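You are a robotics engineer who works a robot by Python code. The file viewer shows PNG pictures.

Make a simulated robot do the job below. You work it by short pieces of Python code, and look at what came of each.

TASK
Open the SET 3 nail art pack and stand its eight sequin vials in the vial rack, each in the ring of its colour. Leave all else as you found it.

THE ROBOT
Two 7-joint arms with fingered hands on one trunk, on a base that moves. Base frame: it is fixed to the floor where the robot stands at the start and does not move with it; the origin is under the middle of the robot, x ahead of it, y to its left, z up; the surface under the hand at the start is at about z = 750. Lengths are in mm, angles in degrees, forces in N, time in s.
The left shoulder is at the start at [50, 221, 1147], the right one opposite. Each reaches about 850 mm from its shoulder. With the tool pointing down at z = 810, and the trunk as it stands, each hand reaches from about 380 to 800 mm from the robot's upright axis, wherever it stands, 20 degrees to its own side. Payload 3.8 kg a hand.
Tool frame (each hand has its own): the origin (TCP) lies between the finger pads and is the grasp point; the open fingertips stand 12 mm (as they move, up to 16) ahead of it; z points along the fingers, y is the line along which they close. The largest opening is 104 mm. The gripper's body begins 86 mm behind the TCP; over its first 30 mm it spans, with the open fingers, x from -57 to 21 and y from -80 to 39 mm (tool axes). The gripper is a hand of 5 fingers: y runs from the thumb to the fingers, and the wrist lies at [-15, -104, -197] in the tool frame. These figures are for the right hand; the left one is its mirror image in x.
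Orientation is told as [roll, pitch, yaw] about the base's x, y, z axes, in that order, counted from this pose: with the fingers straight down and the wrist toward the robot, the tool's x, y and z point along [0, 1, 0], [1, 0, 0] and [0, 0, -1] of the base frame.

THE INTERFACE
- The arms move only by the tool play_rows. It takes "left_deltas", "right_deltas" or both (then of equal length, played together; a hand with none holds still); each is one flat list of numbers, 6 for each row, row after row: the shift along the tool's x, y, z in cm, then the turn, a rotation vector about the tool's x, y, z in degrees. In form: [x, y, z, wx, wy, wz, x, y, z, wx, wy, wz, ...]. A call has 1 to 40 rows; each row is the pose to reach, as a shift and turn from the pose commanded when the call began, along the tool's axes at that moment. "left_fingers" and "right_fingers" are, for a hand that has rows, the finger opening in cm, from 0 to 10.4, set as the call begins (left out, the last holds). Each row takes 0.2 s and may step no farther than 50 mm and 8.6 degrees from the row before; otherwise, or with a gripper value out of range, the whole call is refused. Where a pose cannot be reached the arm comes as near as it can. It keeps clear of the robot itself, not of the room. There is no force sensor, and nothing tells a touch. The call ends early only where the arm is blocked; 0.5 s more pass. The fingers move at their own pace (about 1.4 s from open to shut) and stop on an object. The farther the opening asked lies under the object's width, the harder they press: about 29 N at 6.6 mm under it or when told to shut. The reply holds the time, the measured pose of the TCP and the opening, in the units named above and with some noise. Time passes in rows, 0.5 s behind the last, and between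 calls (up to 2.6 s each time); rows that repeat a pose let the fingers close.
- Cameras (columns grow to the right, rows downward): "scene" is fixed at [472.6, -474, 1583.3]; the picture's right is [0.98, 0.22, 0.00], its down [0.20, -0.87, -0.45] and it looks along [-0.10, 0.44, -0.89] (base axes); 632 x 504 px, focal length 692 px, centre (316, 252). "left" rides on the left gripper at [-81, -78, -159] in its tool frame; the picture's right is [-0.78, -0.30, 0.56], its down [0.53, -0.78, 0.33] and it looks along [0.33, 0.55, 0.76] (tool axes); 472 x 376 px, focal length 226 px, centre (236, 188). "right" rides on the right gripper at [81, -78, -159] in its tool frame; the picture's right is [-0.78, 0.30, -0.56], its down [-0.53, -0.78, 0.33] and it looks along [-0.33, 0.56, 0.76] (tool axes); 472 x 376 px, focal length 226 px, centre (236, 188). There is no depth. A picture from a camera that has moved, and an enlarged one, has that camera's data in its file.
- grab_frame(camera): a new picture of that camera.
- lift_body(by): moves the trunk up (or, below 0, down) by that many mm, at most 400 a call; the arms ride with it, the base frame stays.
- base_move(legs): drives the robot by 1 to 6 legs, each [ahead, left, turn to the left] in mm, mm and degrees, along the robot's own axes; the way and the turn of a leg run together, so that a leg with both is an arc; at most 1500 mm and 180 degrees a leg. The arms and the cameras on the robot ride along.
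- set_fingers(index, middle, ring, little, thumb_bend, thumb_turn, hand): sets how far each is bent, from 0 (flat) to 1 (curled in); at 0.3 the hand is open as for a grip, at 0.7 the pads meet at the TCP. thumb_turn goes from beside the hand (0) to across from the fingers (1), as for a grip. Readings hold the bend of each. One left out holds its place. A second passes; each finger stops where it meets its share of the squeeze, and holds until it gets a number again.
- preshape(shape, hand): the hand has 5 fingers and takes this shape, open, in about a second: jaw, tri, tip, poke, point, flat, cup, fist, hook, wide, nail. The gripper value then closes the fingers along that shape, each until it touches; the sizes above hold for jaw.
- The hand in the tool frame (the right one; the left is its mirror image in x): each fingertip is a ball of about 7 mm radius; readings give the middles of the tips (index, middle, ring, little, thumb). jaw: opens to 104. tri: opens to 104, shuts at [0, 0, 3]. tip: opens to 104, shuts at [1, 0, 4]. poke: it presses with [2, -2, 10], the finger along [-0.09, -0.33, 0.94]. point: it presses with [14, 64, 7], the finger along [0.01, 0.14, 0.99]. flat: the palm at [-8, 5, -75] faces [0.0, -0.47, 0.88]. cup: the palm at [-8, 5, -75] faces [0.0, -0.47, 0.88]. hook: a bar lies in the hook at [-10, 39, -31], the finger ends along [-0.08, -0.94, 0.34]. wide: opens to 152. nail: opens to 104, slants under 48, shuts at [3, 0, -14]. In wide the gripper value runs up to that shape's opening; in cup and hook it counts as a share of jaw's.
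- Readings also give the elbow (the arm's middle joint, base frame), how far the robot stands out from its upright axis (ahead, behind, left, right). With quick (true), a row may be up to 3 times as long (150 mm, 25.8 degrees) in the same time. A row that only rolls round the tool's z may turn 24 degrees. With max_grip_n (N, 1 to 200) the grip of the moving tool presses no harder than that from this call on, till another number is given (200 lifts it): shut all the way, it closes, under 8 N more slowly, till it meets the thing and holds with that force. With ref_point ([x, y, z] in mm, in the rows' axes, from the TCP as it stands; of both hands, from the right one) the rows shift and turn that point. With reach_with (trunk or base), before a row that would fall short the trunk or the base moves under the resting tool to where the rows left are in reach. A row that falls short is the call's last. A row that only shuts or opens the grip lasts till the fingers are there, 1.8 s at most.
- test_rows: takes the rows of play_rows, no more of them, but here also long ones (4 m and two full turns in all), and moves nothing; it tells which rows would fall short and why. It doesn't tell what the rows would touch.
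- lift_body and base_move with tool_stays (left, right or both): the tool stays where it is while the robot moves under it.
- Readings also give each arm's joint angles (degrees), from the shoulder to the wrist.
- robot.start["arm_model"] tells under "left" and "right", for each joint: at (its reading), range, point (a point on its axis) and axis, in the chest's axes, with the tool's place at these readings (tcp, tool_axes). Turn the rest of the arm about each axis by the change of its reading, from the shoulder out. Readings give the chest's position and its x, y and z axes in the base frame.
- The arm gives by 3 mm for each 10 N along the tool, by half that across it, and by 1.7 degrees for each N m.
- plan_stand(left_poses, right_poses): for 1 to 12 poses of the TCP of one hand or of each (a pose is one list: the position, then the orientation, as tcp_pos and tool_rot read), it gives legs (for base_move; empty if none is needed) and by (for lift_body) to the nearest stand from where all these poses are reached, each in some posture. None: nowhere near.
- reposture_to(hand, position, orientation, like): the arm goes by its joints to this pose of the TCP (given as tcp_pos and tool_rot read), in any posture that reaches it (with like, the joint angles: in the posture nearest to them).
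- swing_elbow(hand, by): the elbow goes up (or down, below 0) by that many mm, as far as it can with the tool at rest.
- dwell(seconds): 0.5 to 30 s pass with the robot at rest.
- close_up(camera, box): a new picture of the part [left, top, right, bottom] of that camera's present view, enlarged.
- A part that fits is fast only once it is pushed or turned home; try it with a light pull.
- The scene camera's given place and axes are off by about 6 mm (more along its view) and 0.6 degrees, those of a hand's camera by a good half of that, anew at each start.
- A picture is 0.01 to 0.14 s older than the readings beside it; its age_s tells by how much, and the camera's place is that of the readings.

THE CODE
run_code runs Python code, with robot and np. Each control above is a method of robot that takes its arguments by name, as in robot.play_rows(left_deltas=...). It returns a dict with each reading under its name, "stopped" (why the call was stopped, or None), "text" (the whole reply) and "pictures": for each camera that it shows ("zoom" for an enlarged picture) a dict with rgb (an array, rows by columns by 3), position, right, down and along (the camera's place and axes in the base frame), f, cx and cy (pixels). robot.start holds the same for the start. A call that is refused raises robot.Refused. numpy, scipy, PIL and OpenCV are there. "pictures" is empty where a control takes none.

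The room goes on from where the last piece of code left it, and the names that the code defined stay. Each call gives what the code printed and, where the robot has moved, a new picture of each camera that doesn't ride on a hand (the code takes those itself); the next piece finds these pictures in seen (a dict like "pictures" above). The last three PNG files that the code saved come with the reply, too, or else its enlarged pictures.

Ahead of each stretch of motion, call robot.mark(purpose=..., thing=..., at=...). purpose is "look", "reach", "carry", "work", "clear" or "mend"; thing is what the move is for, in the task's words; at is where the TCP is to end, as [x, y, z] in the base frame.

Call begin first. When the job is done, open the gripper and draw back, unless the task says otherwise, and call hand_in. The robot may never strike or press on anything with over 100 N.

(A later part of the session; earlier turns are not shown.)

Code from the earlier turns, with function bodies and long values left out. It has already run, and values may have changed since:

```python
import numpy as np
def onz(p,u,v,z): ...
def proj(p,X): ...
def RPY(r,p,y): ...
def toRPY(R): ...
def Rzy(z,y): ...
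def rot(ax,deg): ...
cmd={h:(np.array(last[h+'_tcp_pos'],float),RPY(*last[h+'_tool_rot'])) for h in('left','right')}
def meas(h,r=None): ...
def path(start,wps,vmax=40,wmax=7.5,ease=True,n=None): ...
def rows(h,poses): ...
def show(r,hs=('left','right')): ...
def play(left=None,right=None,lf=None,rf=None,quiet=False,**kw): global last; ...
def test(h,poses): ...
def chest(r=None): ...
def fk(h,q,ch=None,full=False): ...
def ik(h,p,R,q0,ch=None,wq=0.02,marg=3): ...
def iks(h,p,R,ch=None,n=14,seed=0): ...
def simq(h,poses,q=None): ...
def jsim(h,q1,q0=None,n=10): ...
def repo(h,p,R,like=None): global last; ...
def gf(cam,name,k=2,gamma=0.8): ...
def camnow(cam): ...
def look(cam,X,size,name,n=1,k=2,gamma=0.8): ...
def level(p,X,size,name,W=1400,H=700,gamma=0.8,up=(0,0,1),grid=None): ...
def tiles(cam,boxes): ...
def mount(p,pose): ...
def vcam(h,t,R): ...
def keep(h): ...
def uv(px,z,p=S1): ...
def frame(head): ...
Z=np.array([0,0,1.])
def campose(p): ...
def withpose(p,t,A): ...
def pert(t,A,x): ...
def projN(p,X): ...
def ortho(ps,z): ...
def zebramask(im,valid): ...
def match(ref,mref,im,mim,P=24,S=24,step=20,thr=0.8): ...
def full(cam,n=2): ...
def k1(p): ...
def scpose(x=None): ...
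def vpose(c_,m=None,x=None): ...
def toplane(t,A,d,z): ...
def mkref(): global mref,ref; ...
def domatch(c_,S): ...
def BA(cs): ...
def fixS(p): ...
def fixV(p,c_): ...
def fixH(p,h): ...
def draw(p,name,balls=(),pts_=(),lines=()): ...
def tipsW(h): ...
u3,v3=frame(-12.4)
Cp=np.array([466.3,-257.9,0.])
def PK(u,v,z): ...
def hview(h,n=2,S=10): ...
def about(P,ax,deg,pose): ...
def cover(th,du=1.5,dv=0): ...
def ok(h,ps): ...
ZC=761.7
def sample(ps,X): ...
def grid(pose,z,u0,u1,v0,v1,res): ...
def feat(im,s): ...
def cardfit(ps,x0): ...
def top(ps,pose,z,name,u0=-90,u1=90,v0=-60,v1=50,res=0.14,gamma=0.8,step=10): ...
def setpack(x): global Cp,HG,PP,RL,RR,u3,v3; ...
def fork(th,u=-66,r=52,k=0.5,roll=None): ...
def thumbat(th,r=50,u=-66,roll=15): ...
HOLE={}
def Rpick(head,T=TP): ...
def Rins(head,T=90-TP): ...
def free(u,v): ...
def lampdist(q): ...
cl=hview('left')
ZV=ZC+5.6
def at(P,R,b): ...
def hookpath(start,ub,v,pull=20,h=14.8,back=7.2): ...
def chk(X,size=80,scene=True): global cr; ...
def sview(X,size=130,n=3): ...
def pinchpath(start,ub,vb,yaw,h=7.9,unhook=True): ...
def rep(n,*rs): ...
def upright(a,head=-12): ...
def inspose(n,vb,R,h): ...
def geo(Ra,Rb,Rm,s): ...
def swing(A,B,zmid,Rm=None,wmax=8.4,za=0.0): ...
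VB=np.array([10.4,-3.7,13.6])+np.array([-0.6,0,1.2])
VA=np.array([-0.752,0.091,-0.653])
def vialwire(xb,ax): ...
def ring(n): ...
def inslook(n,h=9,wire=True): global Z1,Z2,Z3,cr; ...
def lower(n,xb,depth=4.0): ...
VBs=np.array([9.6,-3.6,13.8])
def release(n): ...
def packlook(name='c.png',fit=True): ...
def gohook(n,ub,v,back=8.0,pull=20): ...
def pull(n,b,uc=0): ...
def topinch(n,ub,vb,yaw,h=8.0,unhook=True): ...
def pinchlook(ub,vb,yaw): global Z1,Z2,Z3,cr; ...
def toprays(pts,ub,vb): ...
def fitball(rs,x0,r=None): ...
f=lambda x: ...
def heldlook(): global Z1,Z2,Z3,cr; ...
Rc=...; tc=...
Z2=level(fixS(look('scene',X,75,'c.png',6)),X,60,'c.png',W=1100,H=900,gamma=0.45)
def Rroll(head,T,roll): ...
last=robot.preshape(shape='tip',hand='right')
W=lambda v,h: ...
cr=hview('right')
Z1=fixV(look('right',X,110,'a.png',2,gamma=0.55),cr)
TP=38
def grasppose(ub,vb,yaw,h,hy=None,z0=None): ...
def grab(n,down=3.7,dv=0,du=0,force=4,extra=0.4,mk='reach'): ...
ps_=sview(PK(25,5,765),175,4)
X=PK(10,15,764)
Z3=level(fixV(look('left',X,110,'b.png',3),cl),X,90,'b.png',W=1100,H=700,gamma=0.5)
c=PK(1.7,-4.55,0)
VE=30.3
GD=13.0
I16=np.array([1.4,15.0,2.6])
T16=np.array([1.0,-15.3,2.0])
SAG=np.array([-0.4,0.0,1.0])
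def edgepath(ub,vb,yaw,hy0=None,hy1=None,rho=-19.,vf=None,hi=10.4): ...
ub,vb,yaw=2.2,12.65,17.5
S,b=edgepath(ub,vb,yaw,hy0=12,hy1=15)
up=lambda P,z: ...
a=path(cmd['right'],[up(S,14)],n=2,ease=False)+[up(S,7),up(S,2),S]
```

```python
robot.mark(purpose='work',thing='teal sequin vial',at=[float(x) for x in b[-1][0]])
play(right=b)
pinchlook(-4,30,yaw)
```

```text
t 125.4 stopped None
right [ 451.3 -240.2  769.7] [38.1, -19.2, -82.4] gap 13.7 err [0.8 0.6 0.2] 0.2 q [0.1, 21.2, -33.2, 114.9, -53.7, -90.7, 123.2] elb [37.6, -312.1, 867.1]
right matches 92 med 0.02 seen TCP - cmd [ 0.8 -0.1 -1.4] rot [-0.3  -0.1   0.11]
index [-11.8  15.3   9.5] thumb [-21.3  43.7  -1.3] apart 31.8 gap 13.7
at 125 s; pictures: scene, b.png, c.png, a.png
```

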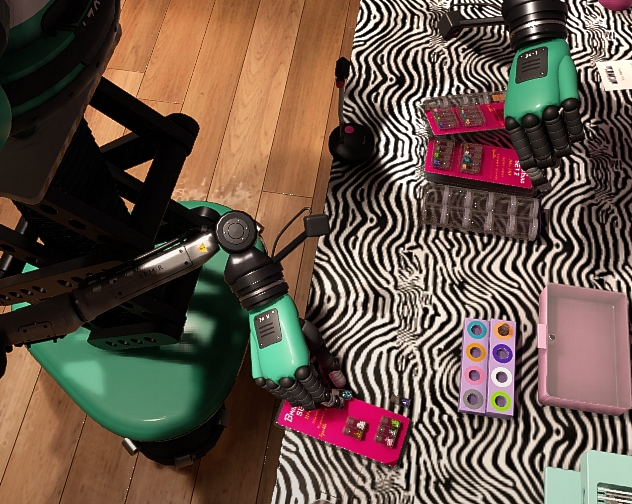

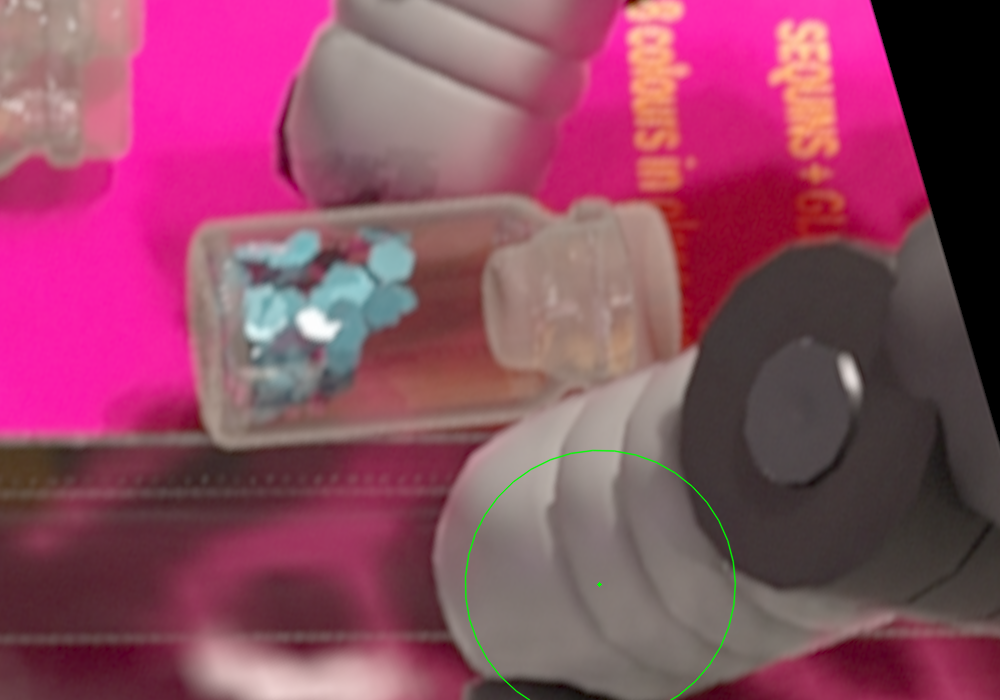

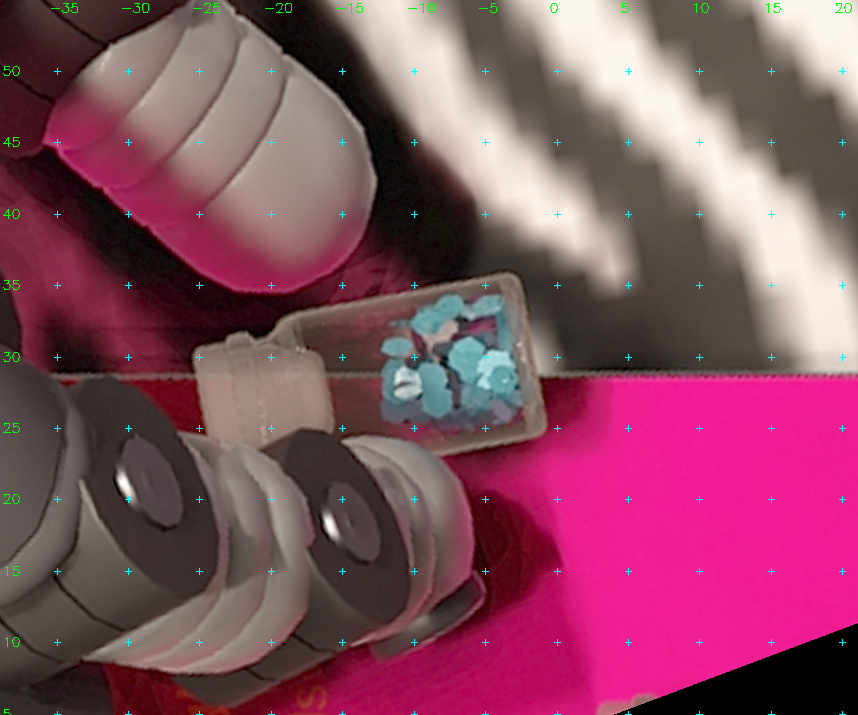

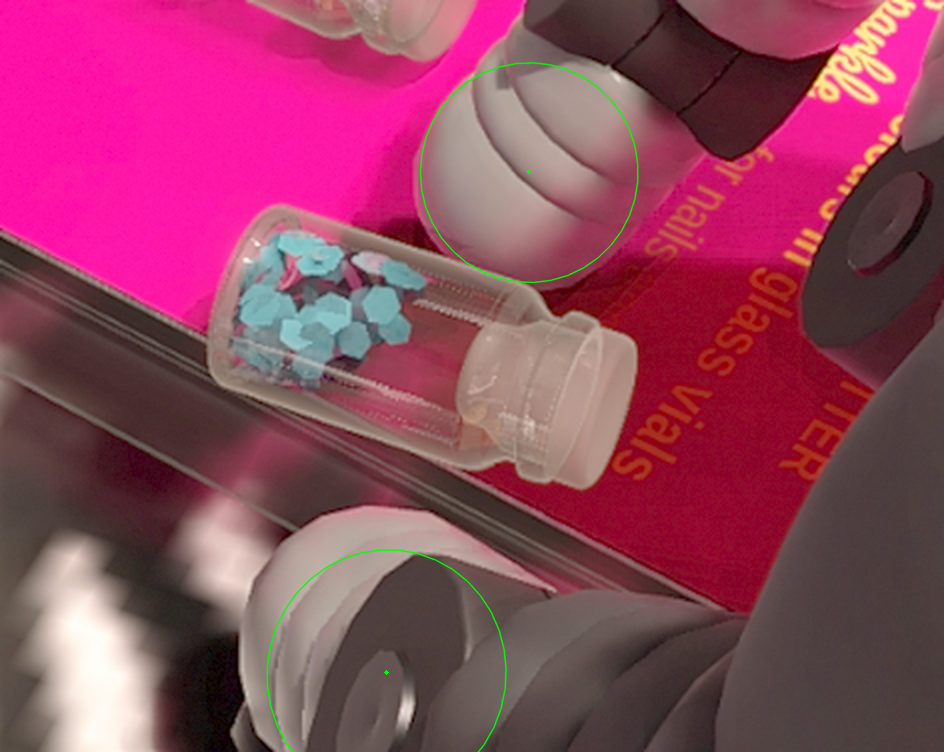

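```python
t,R=cmd['right'];t=t+u3*1.3+v3*0.3+Z*0.2
robot.mark(purpose='reach',thing='teal sequin vial',at=[float(x) for x in t])
play(right=[(t,R)]*3,rf=0,max_grip_n=4)
f=np.array(last['right_fingertips']);print(f[0],f[4],np.linalg.norm(f[0]-f[4]).round(1),last['right_bend'])
pinchlook(-4,30,yaw)
```

```text
t 126.5 stopped None
right [ 452.8 -241.3  770.1] [38.1, -19.2, -82.4] gap 4.6 err [ 1.  -0.6  0.4] 0.2 q [0.3, 21.1, -33.2, 114.6, -53.6, -90.7, 123.2] elb [37.2, -313.5, 866.7]
[0.3 9.9 5.9] [  0.3 -12.4   3.4] 22.4 [0.66, 0.95, 0.97, 0.98, 0.68, 1.0]
right matches 90 med 0.01 seen TCP - cmd [ 0.6  0.  -1.9] rot [-0.2  -0.11  0.07]
index [-11.5  20.4   5.1] thumb [-18.6  41.   -0.4] apart 22.4 gap 4.6
at 126 s; pictures: scene, b.png, c.png, a.png
```

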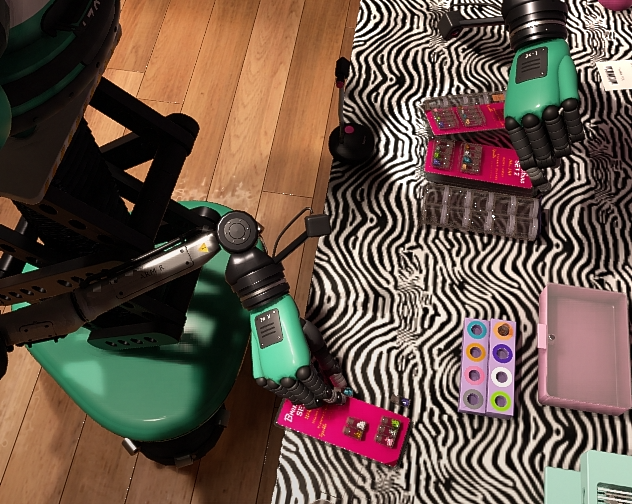

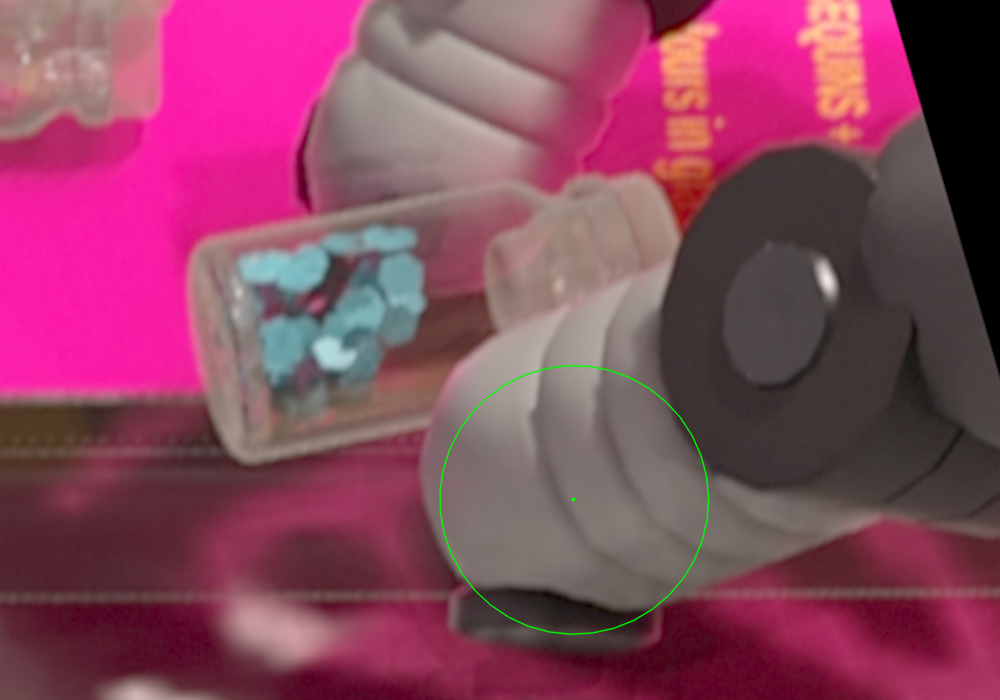

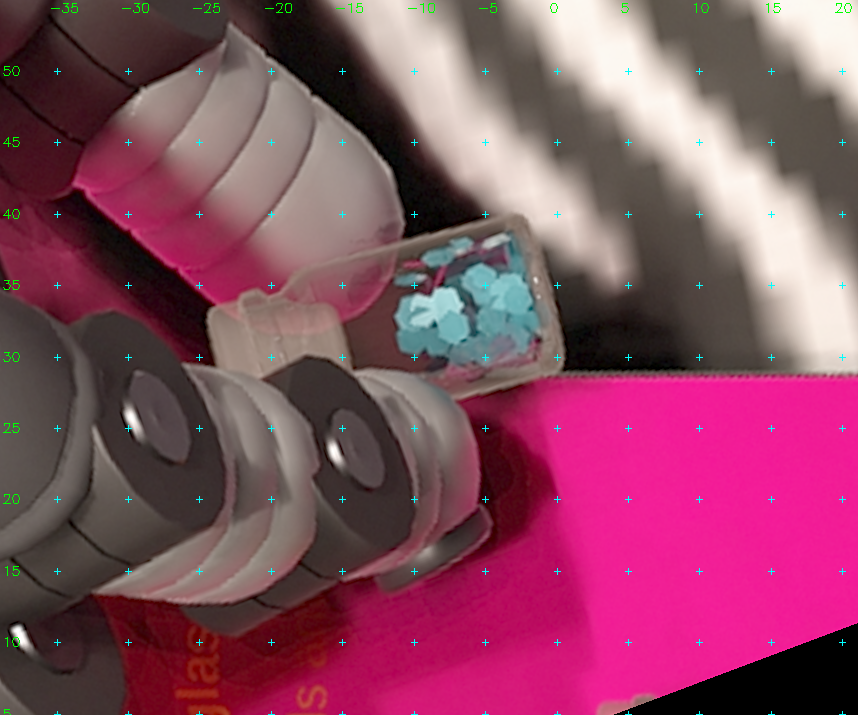

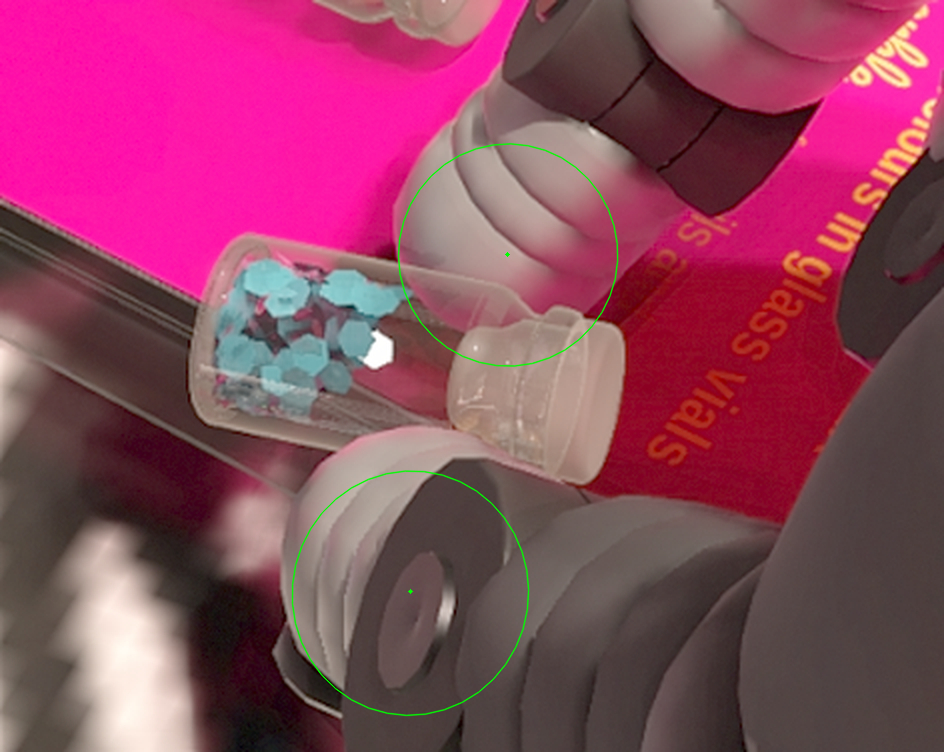

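```python
def lift(n):
    t,R=cmd['right']
    robot.mark(purpose='carry',thing=n+' sequin vial',at=[float(x) for x in t+Z*26])
    play(right=[(t+Z*z+v3*y,R) for z,y in((4,0.5),(12,1.5),(20,2),(26,2))])
    f=np.array(last['right_fingertips']);print(f[0],f[4],np.linalg.norm(f[0]-f[4]).round(1),last['right_bend'])
    heldlook()
lift('teal')
```

```text
t 127.7 stopped None
right [ 452.1 -238.2  795.7] [38.1, -19.1, -82.4] gap 4.2 err [ 0.1  0.5 -0. ] 0.2 q [0.9, 20.7, -32.6, 118.5, -53.4, -92.8, 119.0] elb [39.2, -308.0, 871.0]
[0.3 9.9 5.9] [  0.3 -12.4   3.4] 22.4 [0.66, 0.98, 1.0, 1.0, 0.68, 1.0]
right matches 72 med 0.02 seen TCP - cmd [ 1.3  0.3 -1.8] rot [-0.15 -0.05  0.09]
at 128 s; pictures: scene, a.png, b.png, c.png
```

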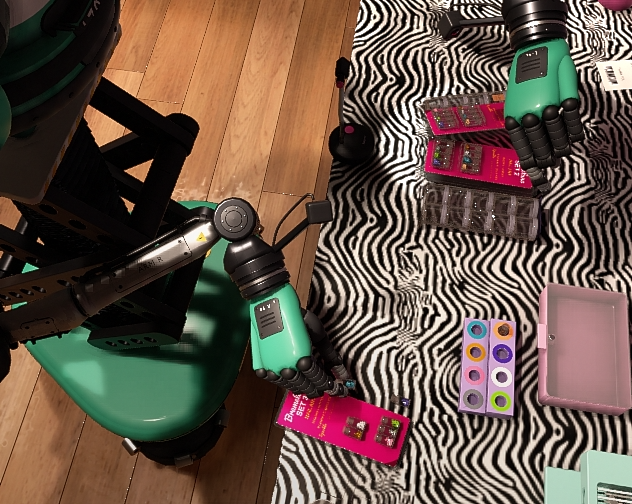

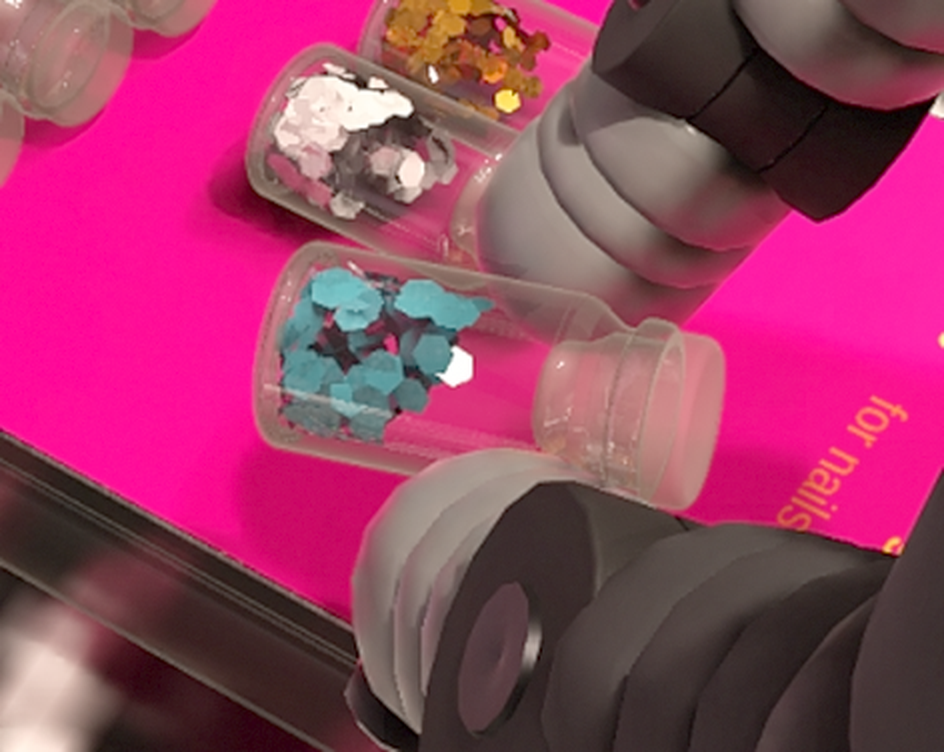

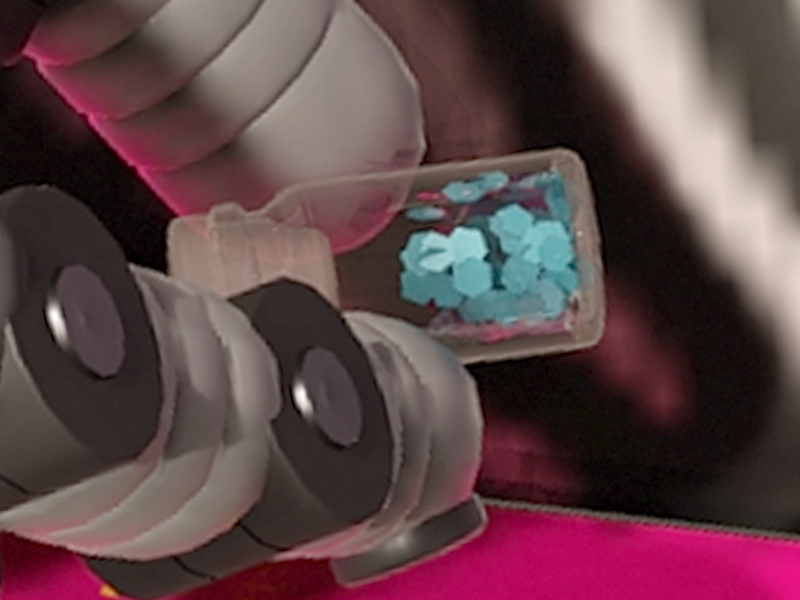

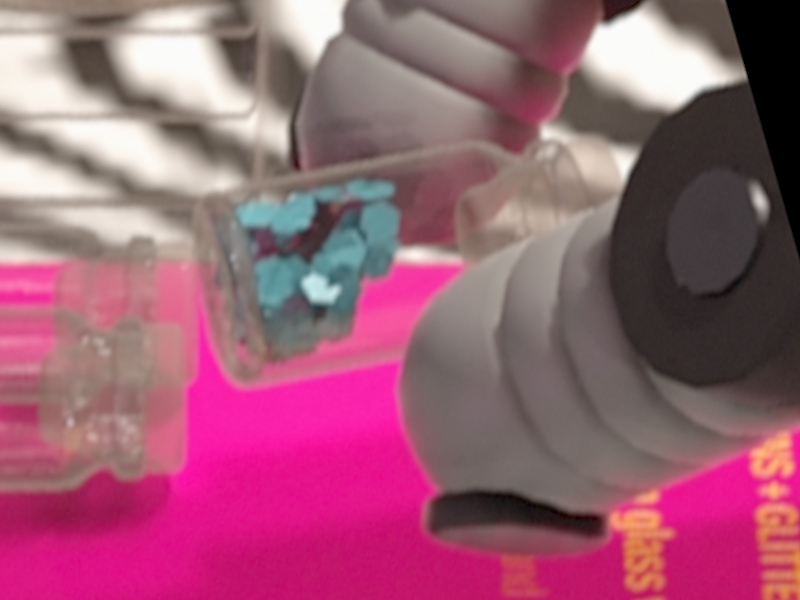

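```python
def vialpose(bp,cp):
    global t,R,tc,Rc,VA,VBs,VB
    t,R=cr['tcp'];tc,Rc=cmd['right']
    xb=rep('bottom',*bp);xc=rep('cap',*cp);print('len',np.linalg.norm(xc-xb).round(1))
    ax=(xc-xb)/np.linalg.norm(xc-xb);VA=R.T@ax;VBs=R.T@(xb-t);VB=VBs+np.array([-0.6,0,1.2])
    print('VA',VA.round(3),'VBs',VBs.round(1))
    m=np.array([1.0,-0.5,3.0])-VBs;g=m@VA;print('GD',g.round(1),'pinch - axis',(m-g*VA).round(1))
    for p,f in((Z1,'a.png'),(Z2,'b.png'),(Z3,'c.png')): draw(p,f,lines=vialwire(xb,ax))
vialpose([(Z1,282,343),(Z2,592,247),(Z3,220,292)],[(Z1,690,422),(Z2,184,299),(Z3,622,223)])
```

```text
bottom [ 471.  -235.4  792.2] [0.3, 0.1, 0.3] tool(seen) [13.2 -1.1 12.2] tool(cmd) [13.2 -1.9 14.3]
cap [ 448.2 -238.8  793.8] [0.7, 0.1, 0.8] tool(seen) [-4.1 -0.3 -3.1] tool(cmd) [-4.1 -1.  -1. ]
len 23.1
VA [-0.748  0.037 -0.662] VBs [13.2 -1.1 12.2]
GD 15.3 pinch - axis [-0.8  0.1  0.9]
at 128 s; pictures: a.png, b.png, c.png
```

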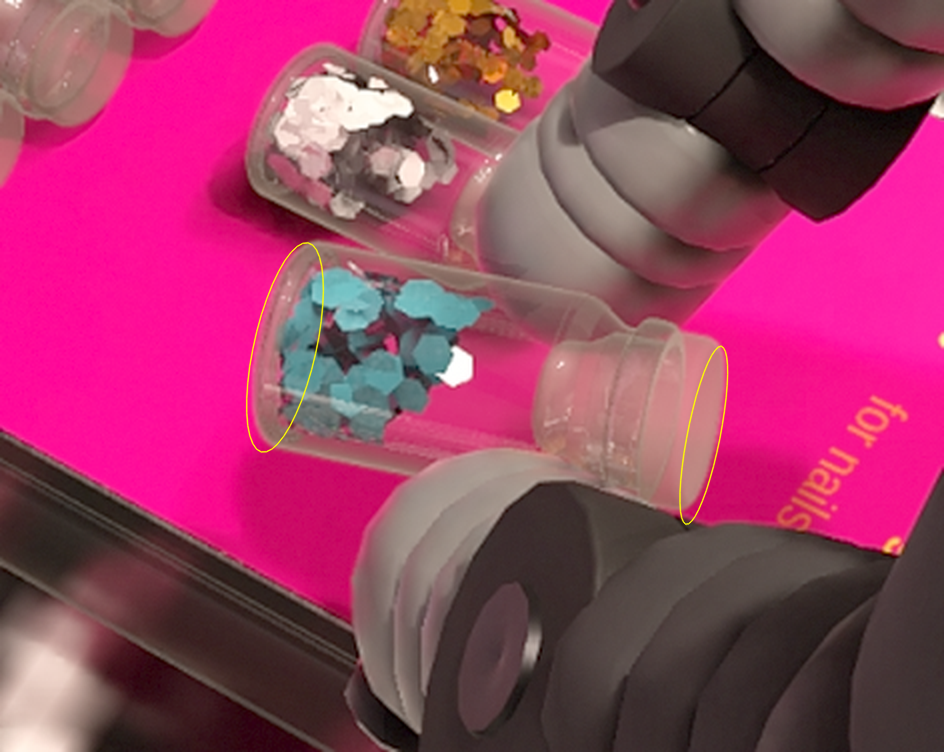

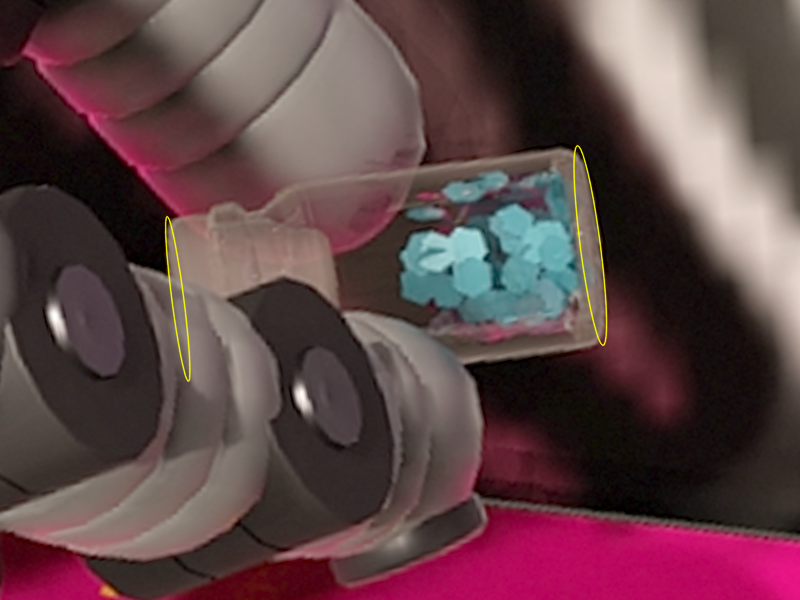

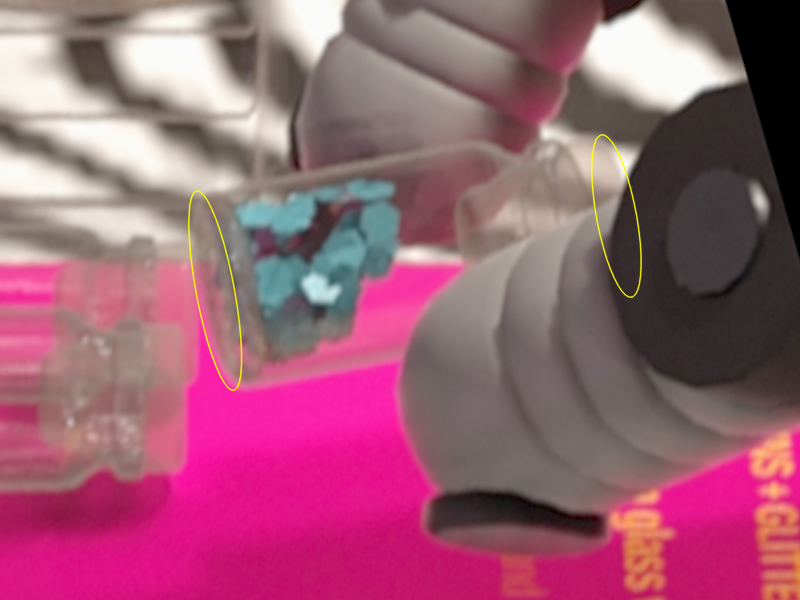

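```python
def toring(n,head=-12,h=9):
    RI=upright(VA,head);B=inspose(n,VB,RI,h);B=(B[0]-np.array([1.5,-0.5,0]),B[1])
    ps=swing(cmd['right'],B,835)
    assert ok('right',ps)
    robot.mark(purpose='carry',thing=n+' sequin vial',at=[float(x) for x in B[0]])
    play(right=ps)
    f=np.array(last['right_fingertips']);print(f[0],f[4],np.linalg.norm(f[0]-f[4]).round(1))
    inslook(n,h)
toring('teal')
```

```text
t 132.5 stopped None
right [ 603.3 -122.2  794.4] [-48.7, -2.1, 78.1] gap 4.2 err [ 0.  -0.5  1.4] 0.3 q [71.3, 50.1, -92.4, 98.6, 14.8, -19.8, 1.2] elb [237.7, -427.0, 1050.7]
[0.3 9.9 5.9] [  0.3 -12.4   3.4] 22.4
right matches 112 med 0.01 seen TCP - cmd [ 1.7 -0.9  0.2] rot [-0.05 -0.29  0.14]
predicted bottom - hole [-1.  -0.2  9.6] axis [-0.005  0.001  1.   ]
at 132 s; pictures: scene, a.png, b.png, c.png
```

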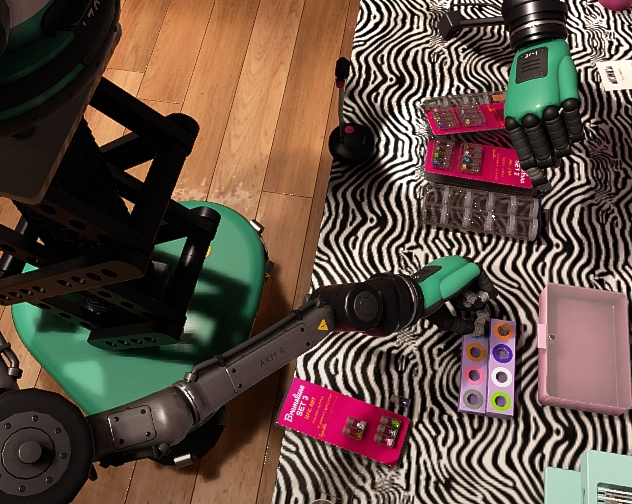

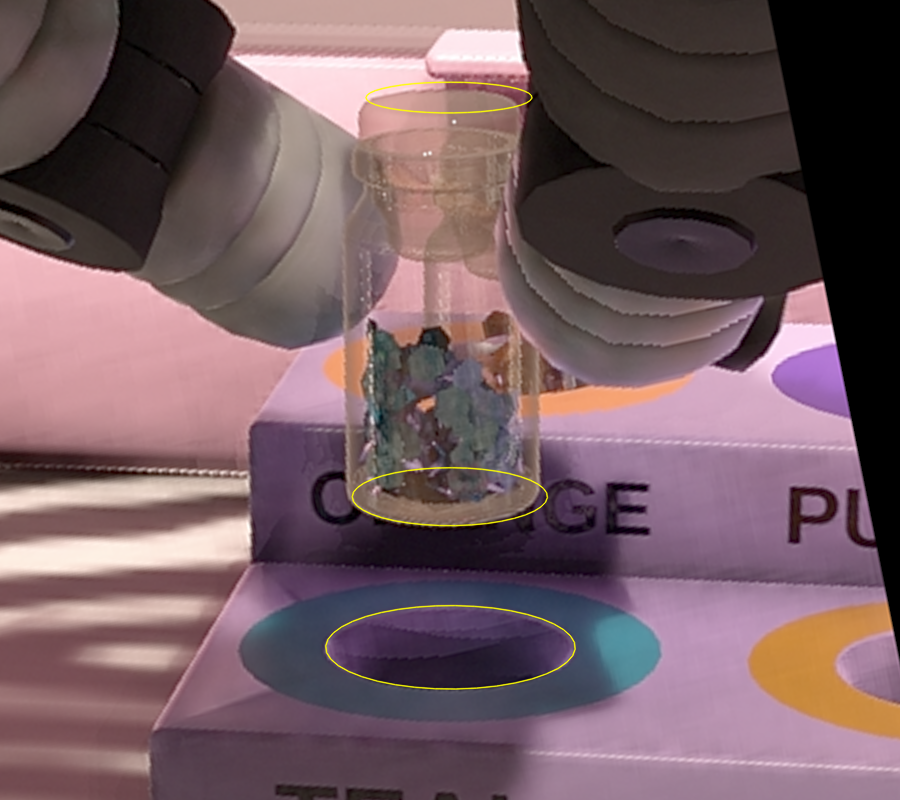

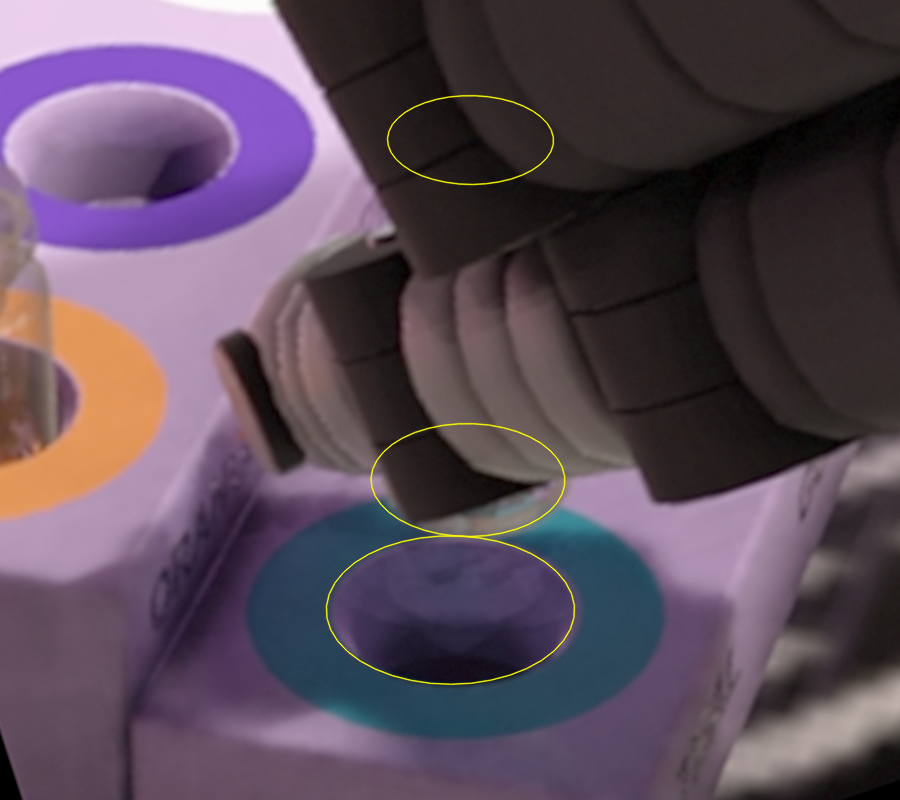

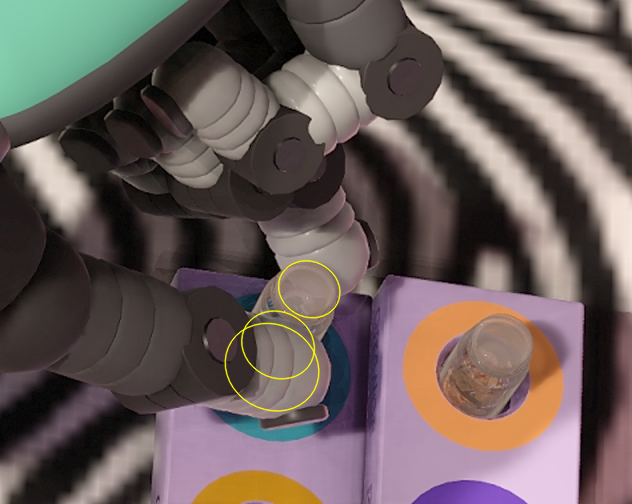

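```python
def release(n,gap=16):
    tc,Rc=cmd['right'];f=Rc[:,2].copy();f[2]=0;f/=np.linalg.norm(f)
    ps=[(tc,Rc),(tc,Rc),(tc-f*4+Z*3,Rc),(tc-f*12+Z*14,Rc)]
    assert ok('right',ps)
    robot.mark(purpose='clear',thing=n+' sequin vial',at=[float(x) for x in ps[-1][0]])
    play(right=ps,rf=gap)
def racklook(n):
    global cr,Z1,Z2,Z3
    X=HOLE[n]+Z*8;cr=hview('right')
    Z1=level(fixV(look('right',X,80,'a.png',2),cr),X,62,'a.png',W=900,H=700,gamma=0.65)
    Z2=fixS(look('scene',HOLE['gold']+np.array([15,-15,8.]),150,'c.png',2,k=1,gamma=0.6))
t,R=cr['tcp'];xb=t+R@VBs+np.array([0,0.3,0])
lower('teal',xb,depth=5.0)
inslook('teal',-2)
```

```text
t 133.7 stopped None
right [ 606.  -120.8  778.1] [-48.6, -2.1, 78.1] gap 4.1 err [ 1.7  1.  -0.3] 0.2 q [69.0, 48.8, -91.3, 96.2, 12.8, -18.8, 1.9] elb [240.6, -424.8, 1044.6]
right matches 77 med 0.03 seen TCP - cmd [ 2.5 -0.5  0.5] rot [-0.01 -0.12  0.16]
predicted bottom - hole [ 0.8  0.2 -4.7] axis [-0.002  0.     1.   ]
at 134 s; pictures: scene, a.png, b.png, c.png
```

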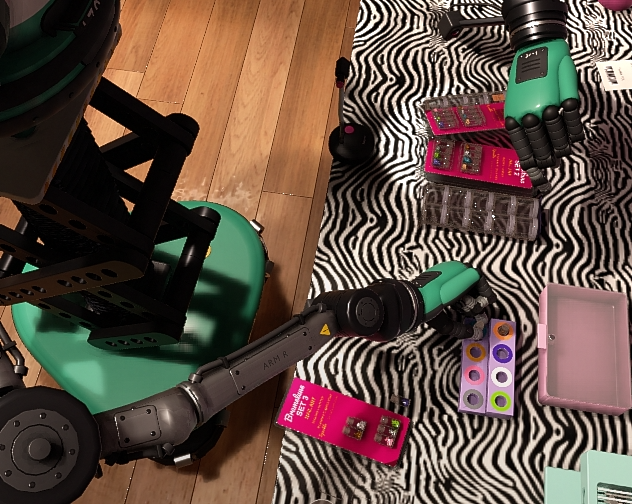

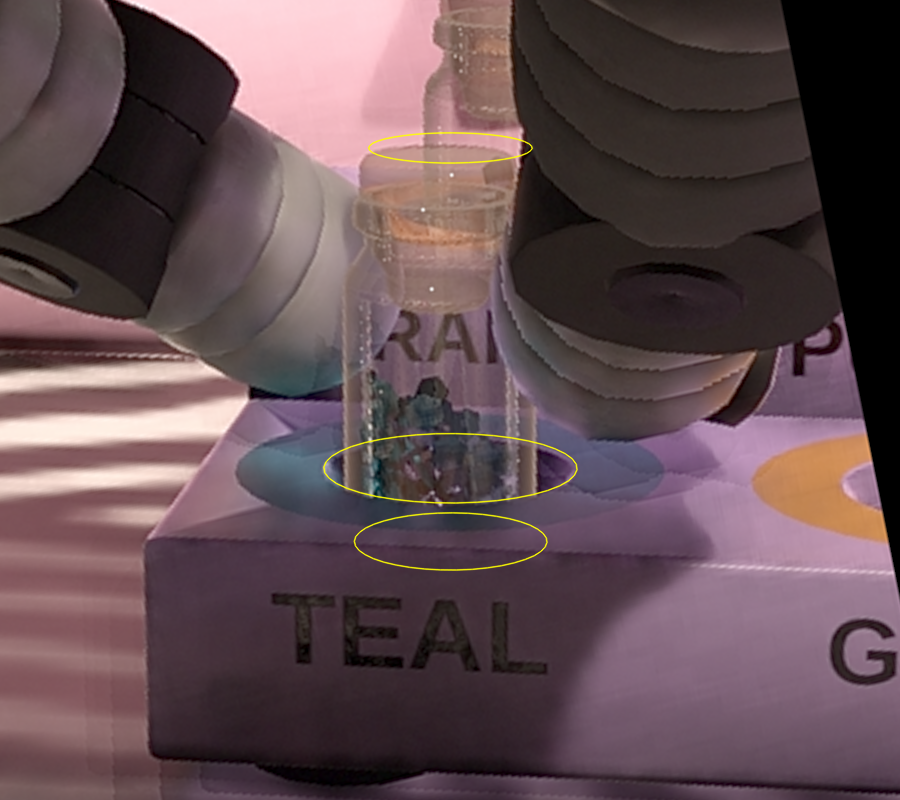

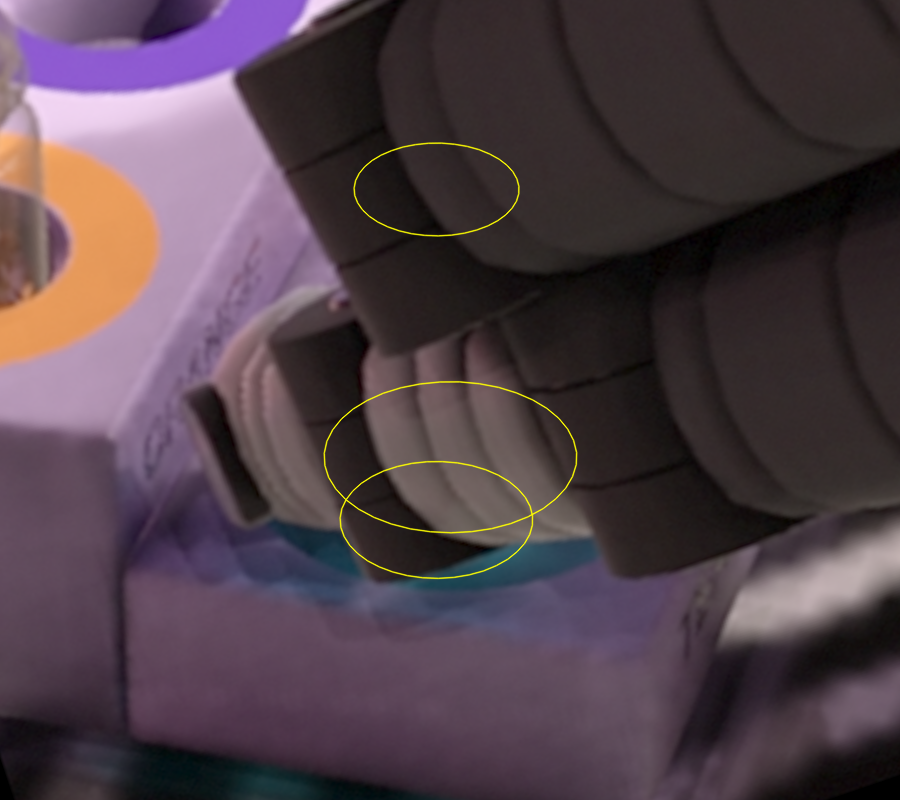

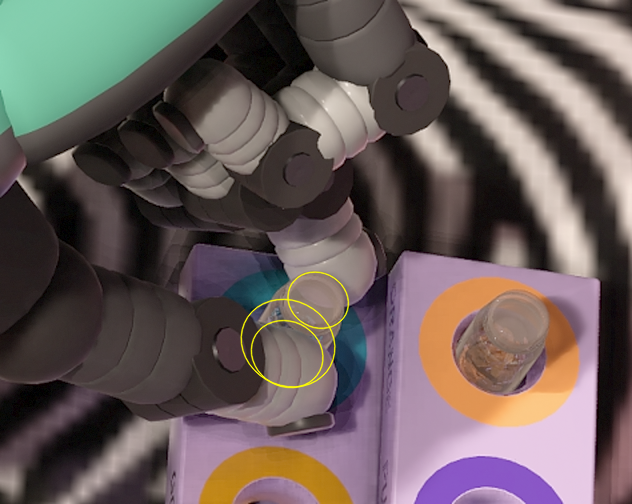

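```python
release('teal');racklook('teal')
ps_=sview(PK(25,5,765),175,3);top([ps_],PP,ZV,'b.png',-30,85,-40,60,0.095,0.6,step=5)
```

```text
t 135.7 stopped None
right [ 592.  -119.3  791.3] [-48.6, -2.1, 78.2] gap 18.3 err [-0.5  0.4 -1.1] 0.3 q [71.3, 51.0, -93.2, 100.8, 11.7, -20.9, 4.5] elb [235.1, -428.0, 1052.2]
right matches 115 med 0.01 seen TCP - cmd [ 1.8 -1.  -0.4] rot [-0.01 -0.14  0.16]
at 136 s; pictures: scene, a.png, c.png, b.png
```

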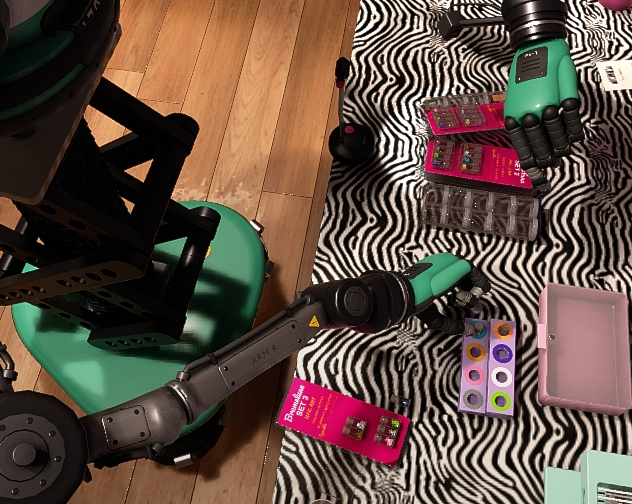

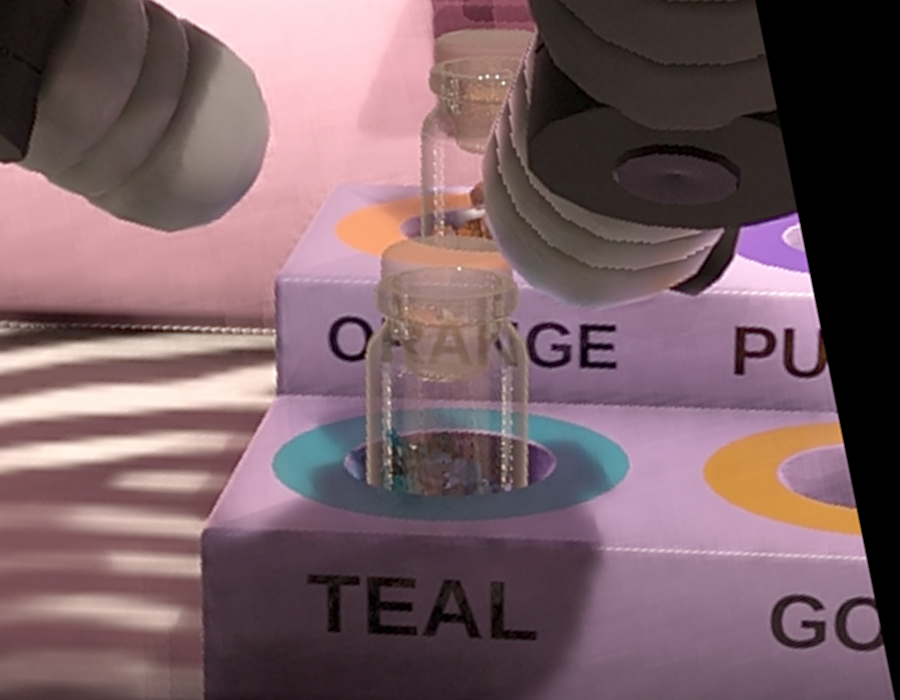

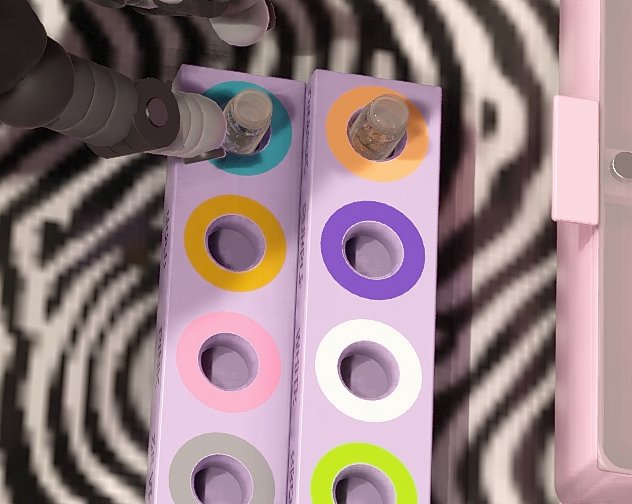

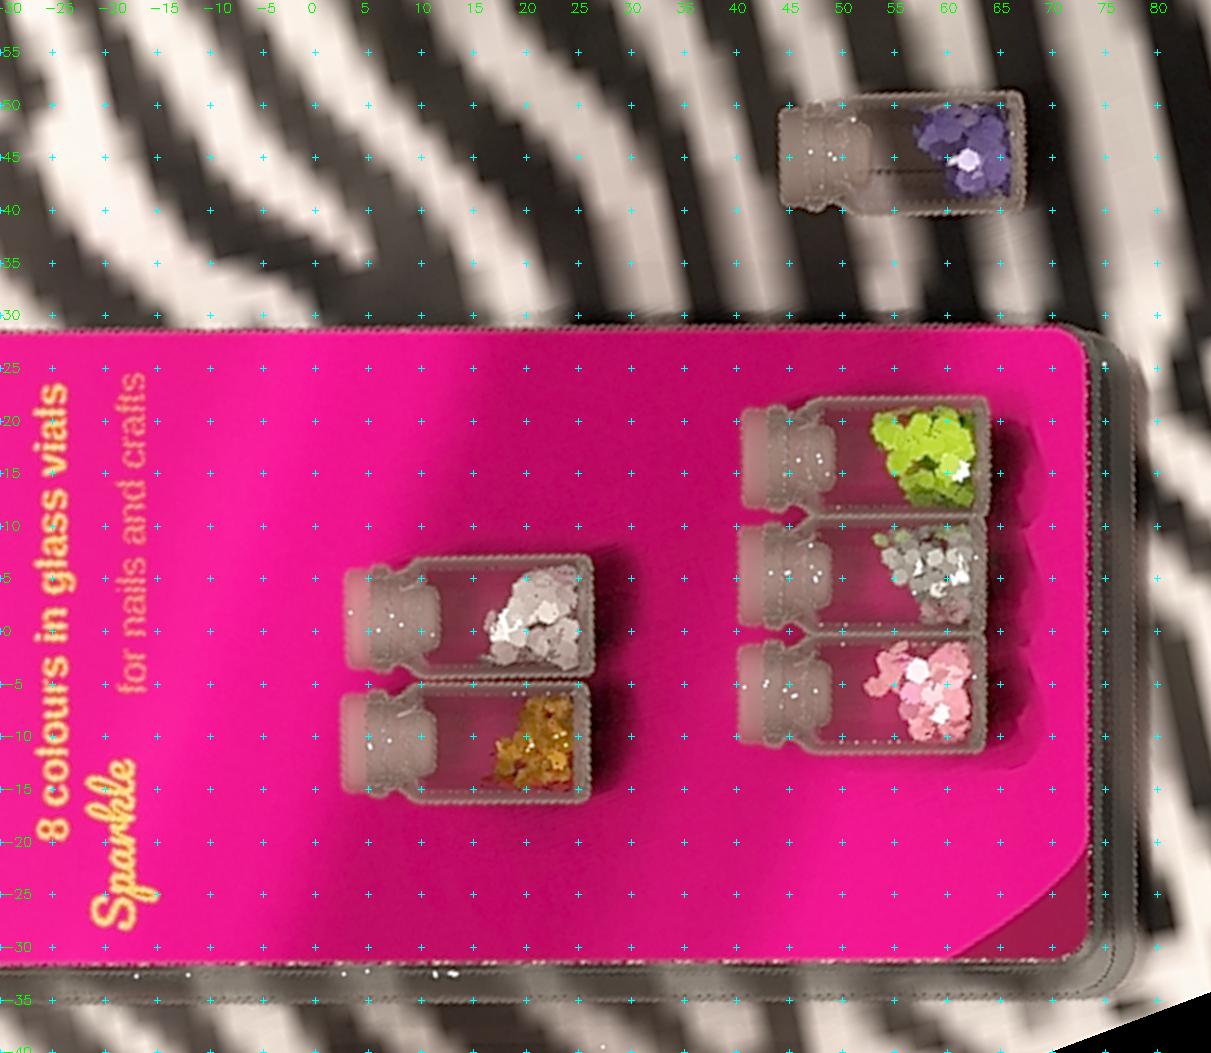

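```python
RH=Rroll(PP[2],38,-14);BT16=np.array([0.9,-15.3,3.6])
def gohook(n,ub,v,back=8.0,pull=21):
    W=lambda du,dz:at(PK(ub+du,v,ZC+14.8+dz),RH,BT16)
    ps=swing(cmd['right'],W(back+0.5,11),835)+[W(back,5),W(back,1.5),W(back,0)]
    b=path(ps[-1],[W(7.2-pull,0)],n=5)
    assert ok('right',ps+b)
    robot.mark(purpose='reach',thing=n+' sequin vial',at=[float(x) for x in ps[-1][0]])
    play(right=ps)
    return b
b=gohook('white',26.4,1.5+0.6)
X=PK(30,0,770)
Z3=level(fixV(look('left',X,90,'b.png',2),cl),X,65,'b.png',W=1000,H=650,gamma=0.5)
cr=hview('right');Z1=fixV(look('right',X,70,'a.png',2,gamma=0.55),cr)
t,R=cr['tcp'];x=t+R@T16;print('thumb',np.round([(x-Cp)@u3,(x-Cp)@v3,x[2]-ZC],1))
```

```text
t 141.0 stopped None
right [ 496.2 -289.5  781.9] [38.0, -14.0, -97.4] gap 18.3 err [ 0.1 -0.7 -0.5] 0.1 q [10.5, 14.4, -24.7, 105.7, -48.6, -96.6, 123.0] elb [90.4, -281.9, 861.6]
right matches 45 med 0.01 seen TCP - cmd [ 0.8 -0.  -1.6] rot [ 0.01  0.05 -0.06]
thumb [34.4  2.5 14.5]
at 142 s; pictures: scene, b.png, a.png
```

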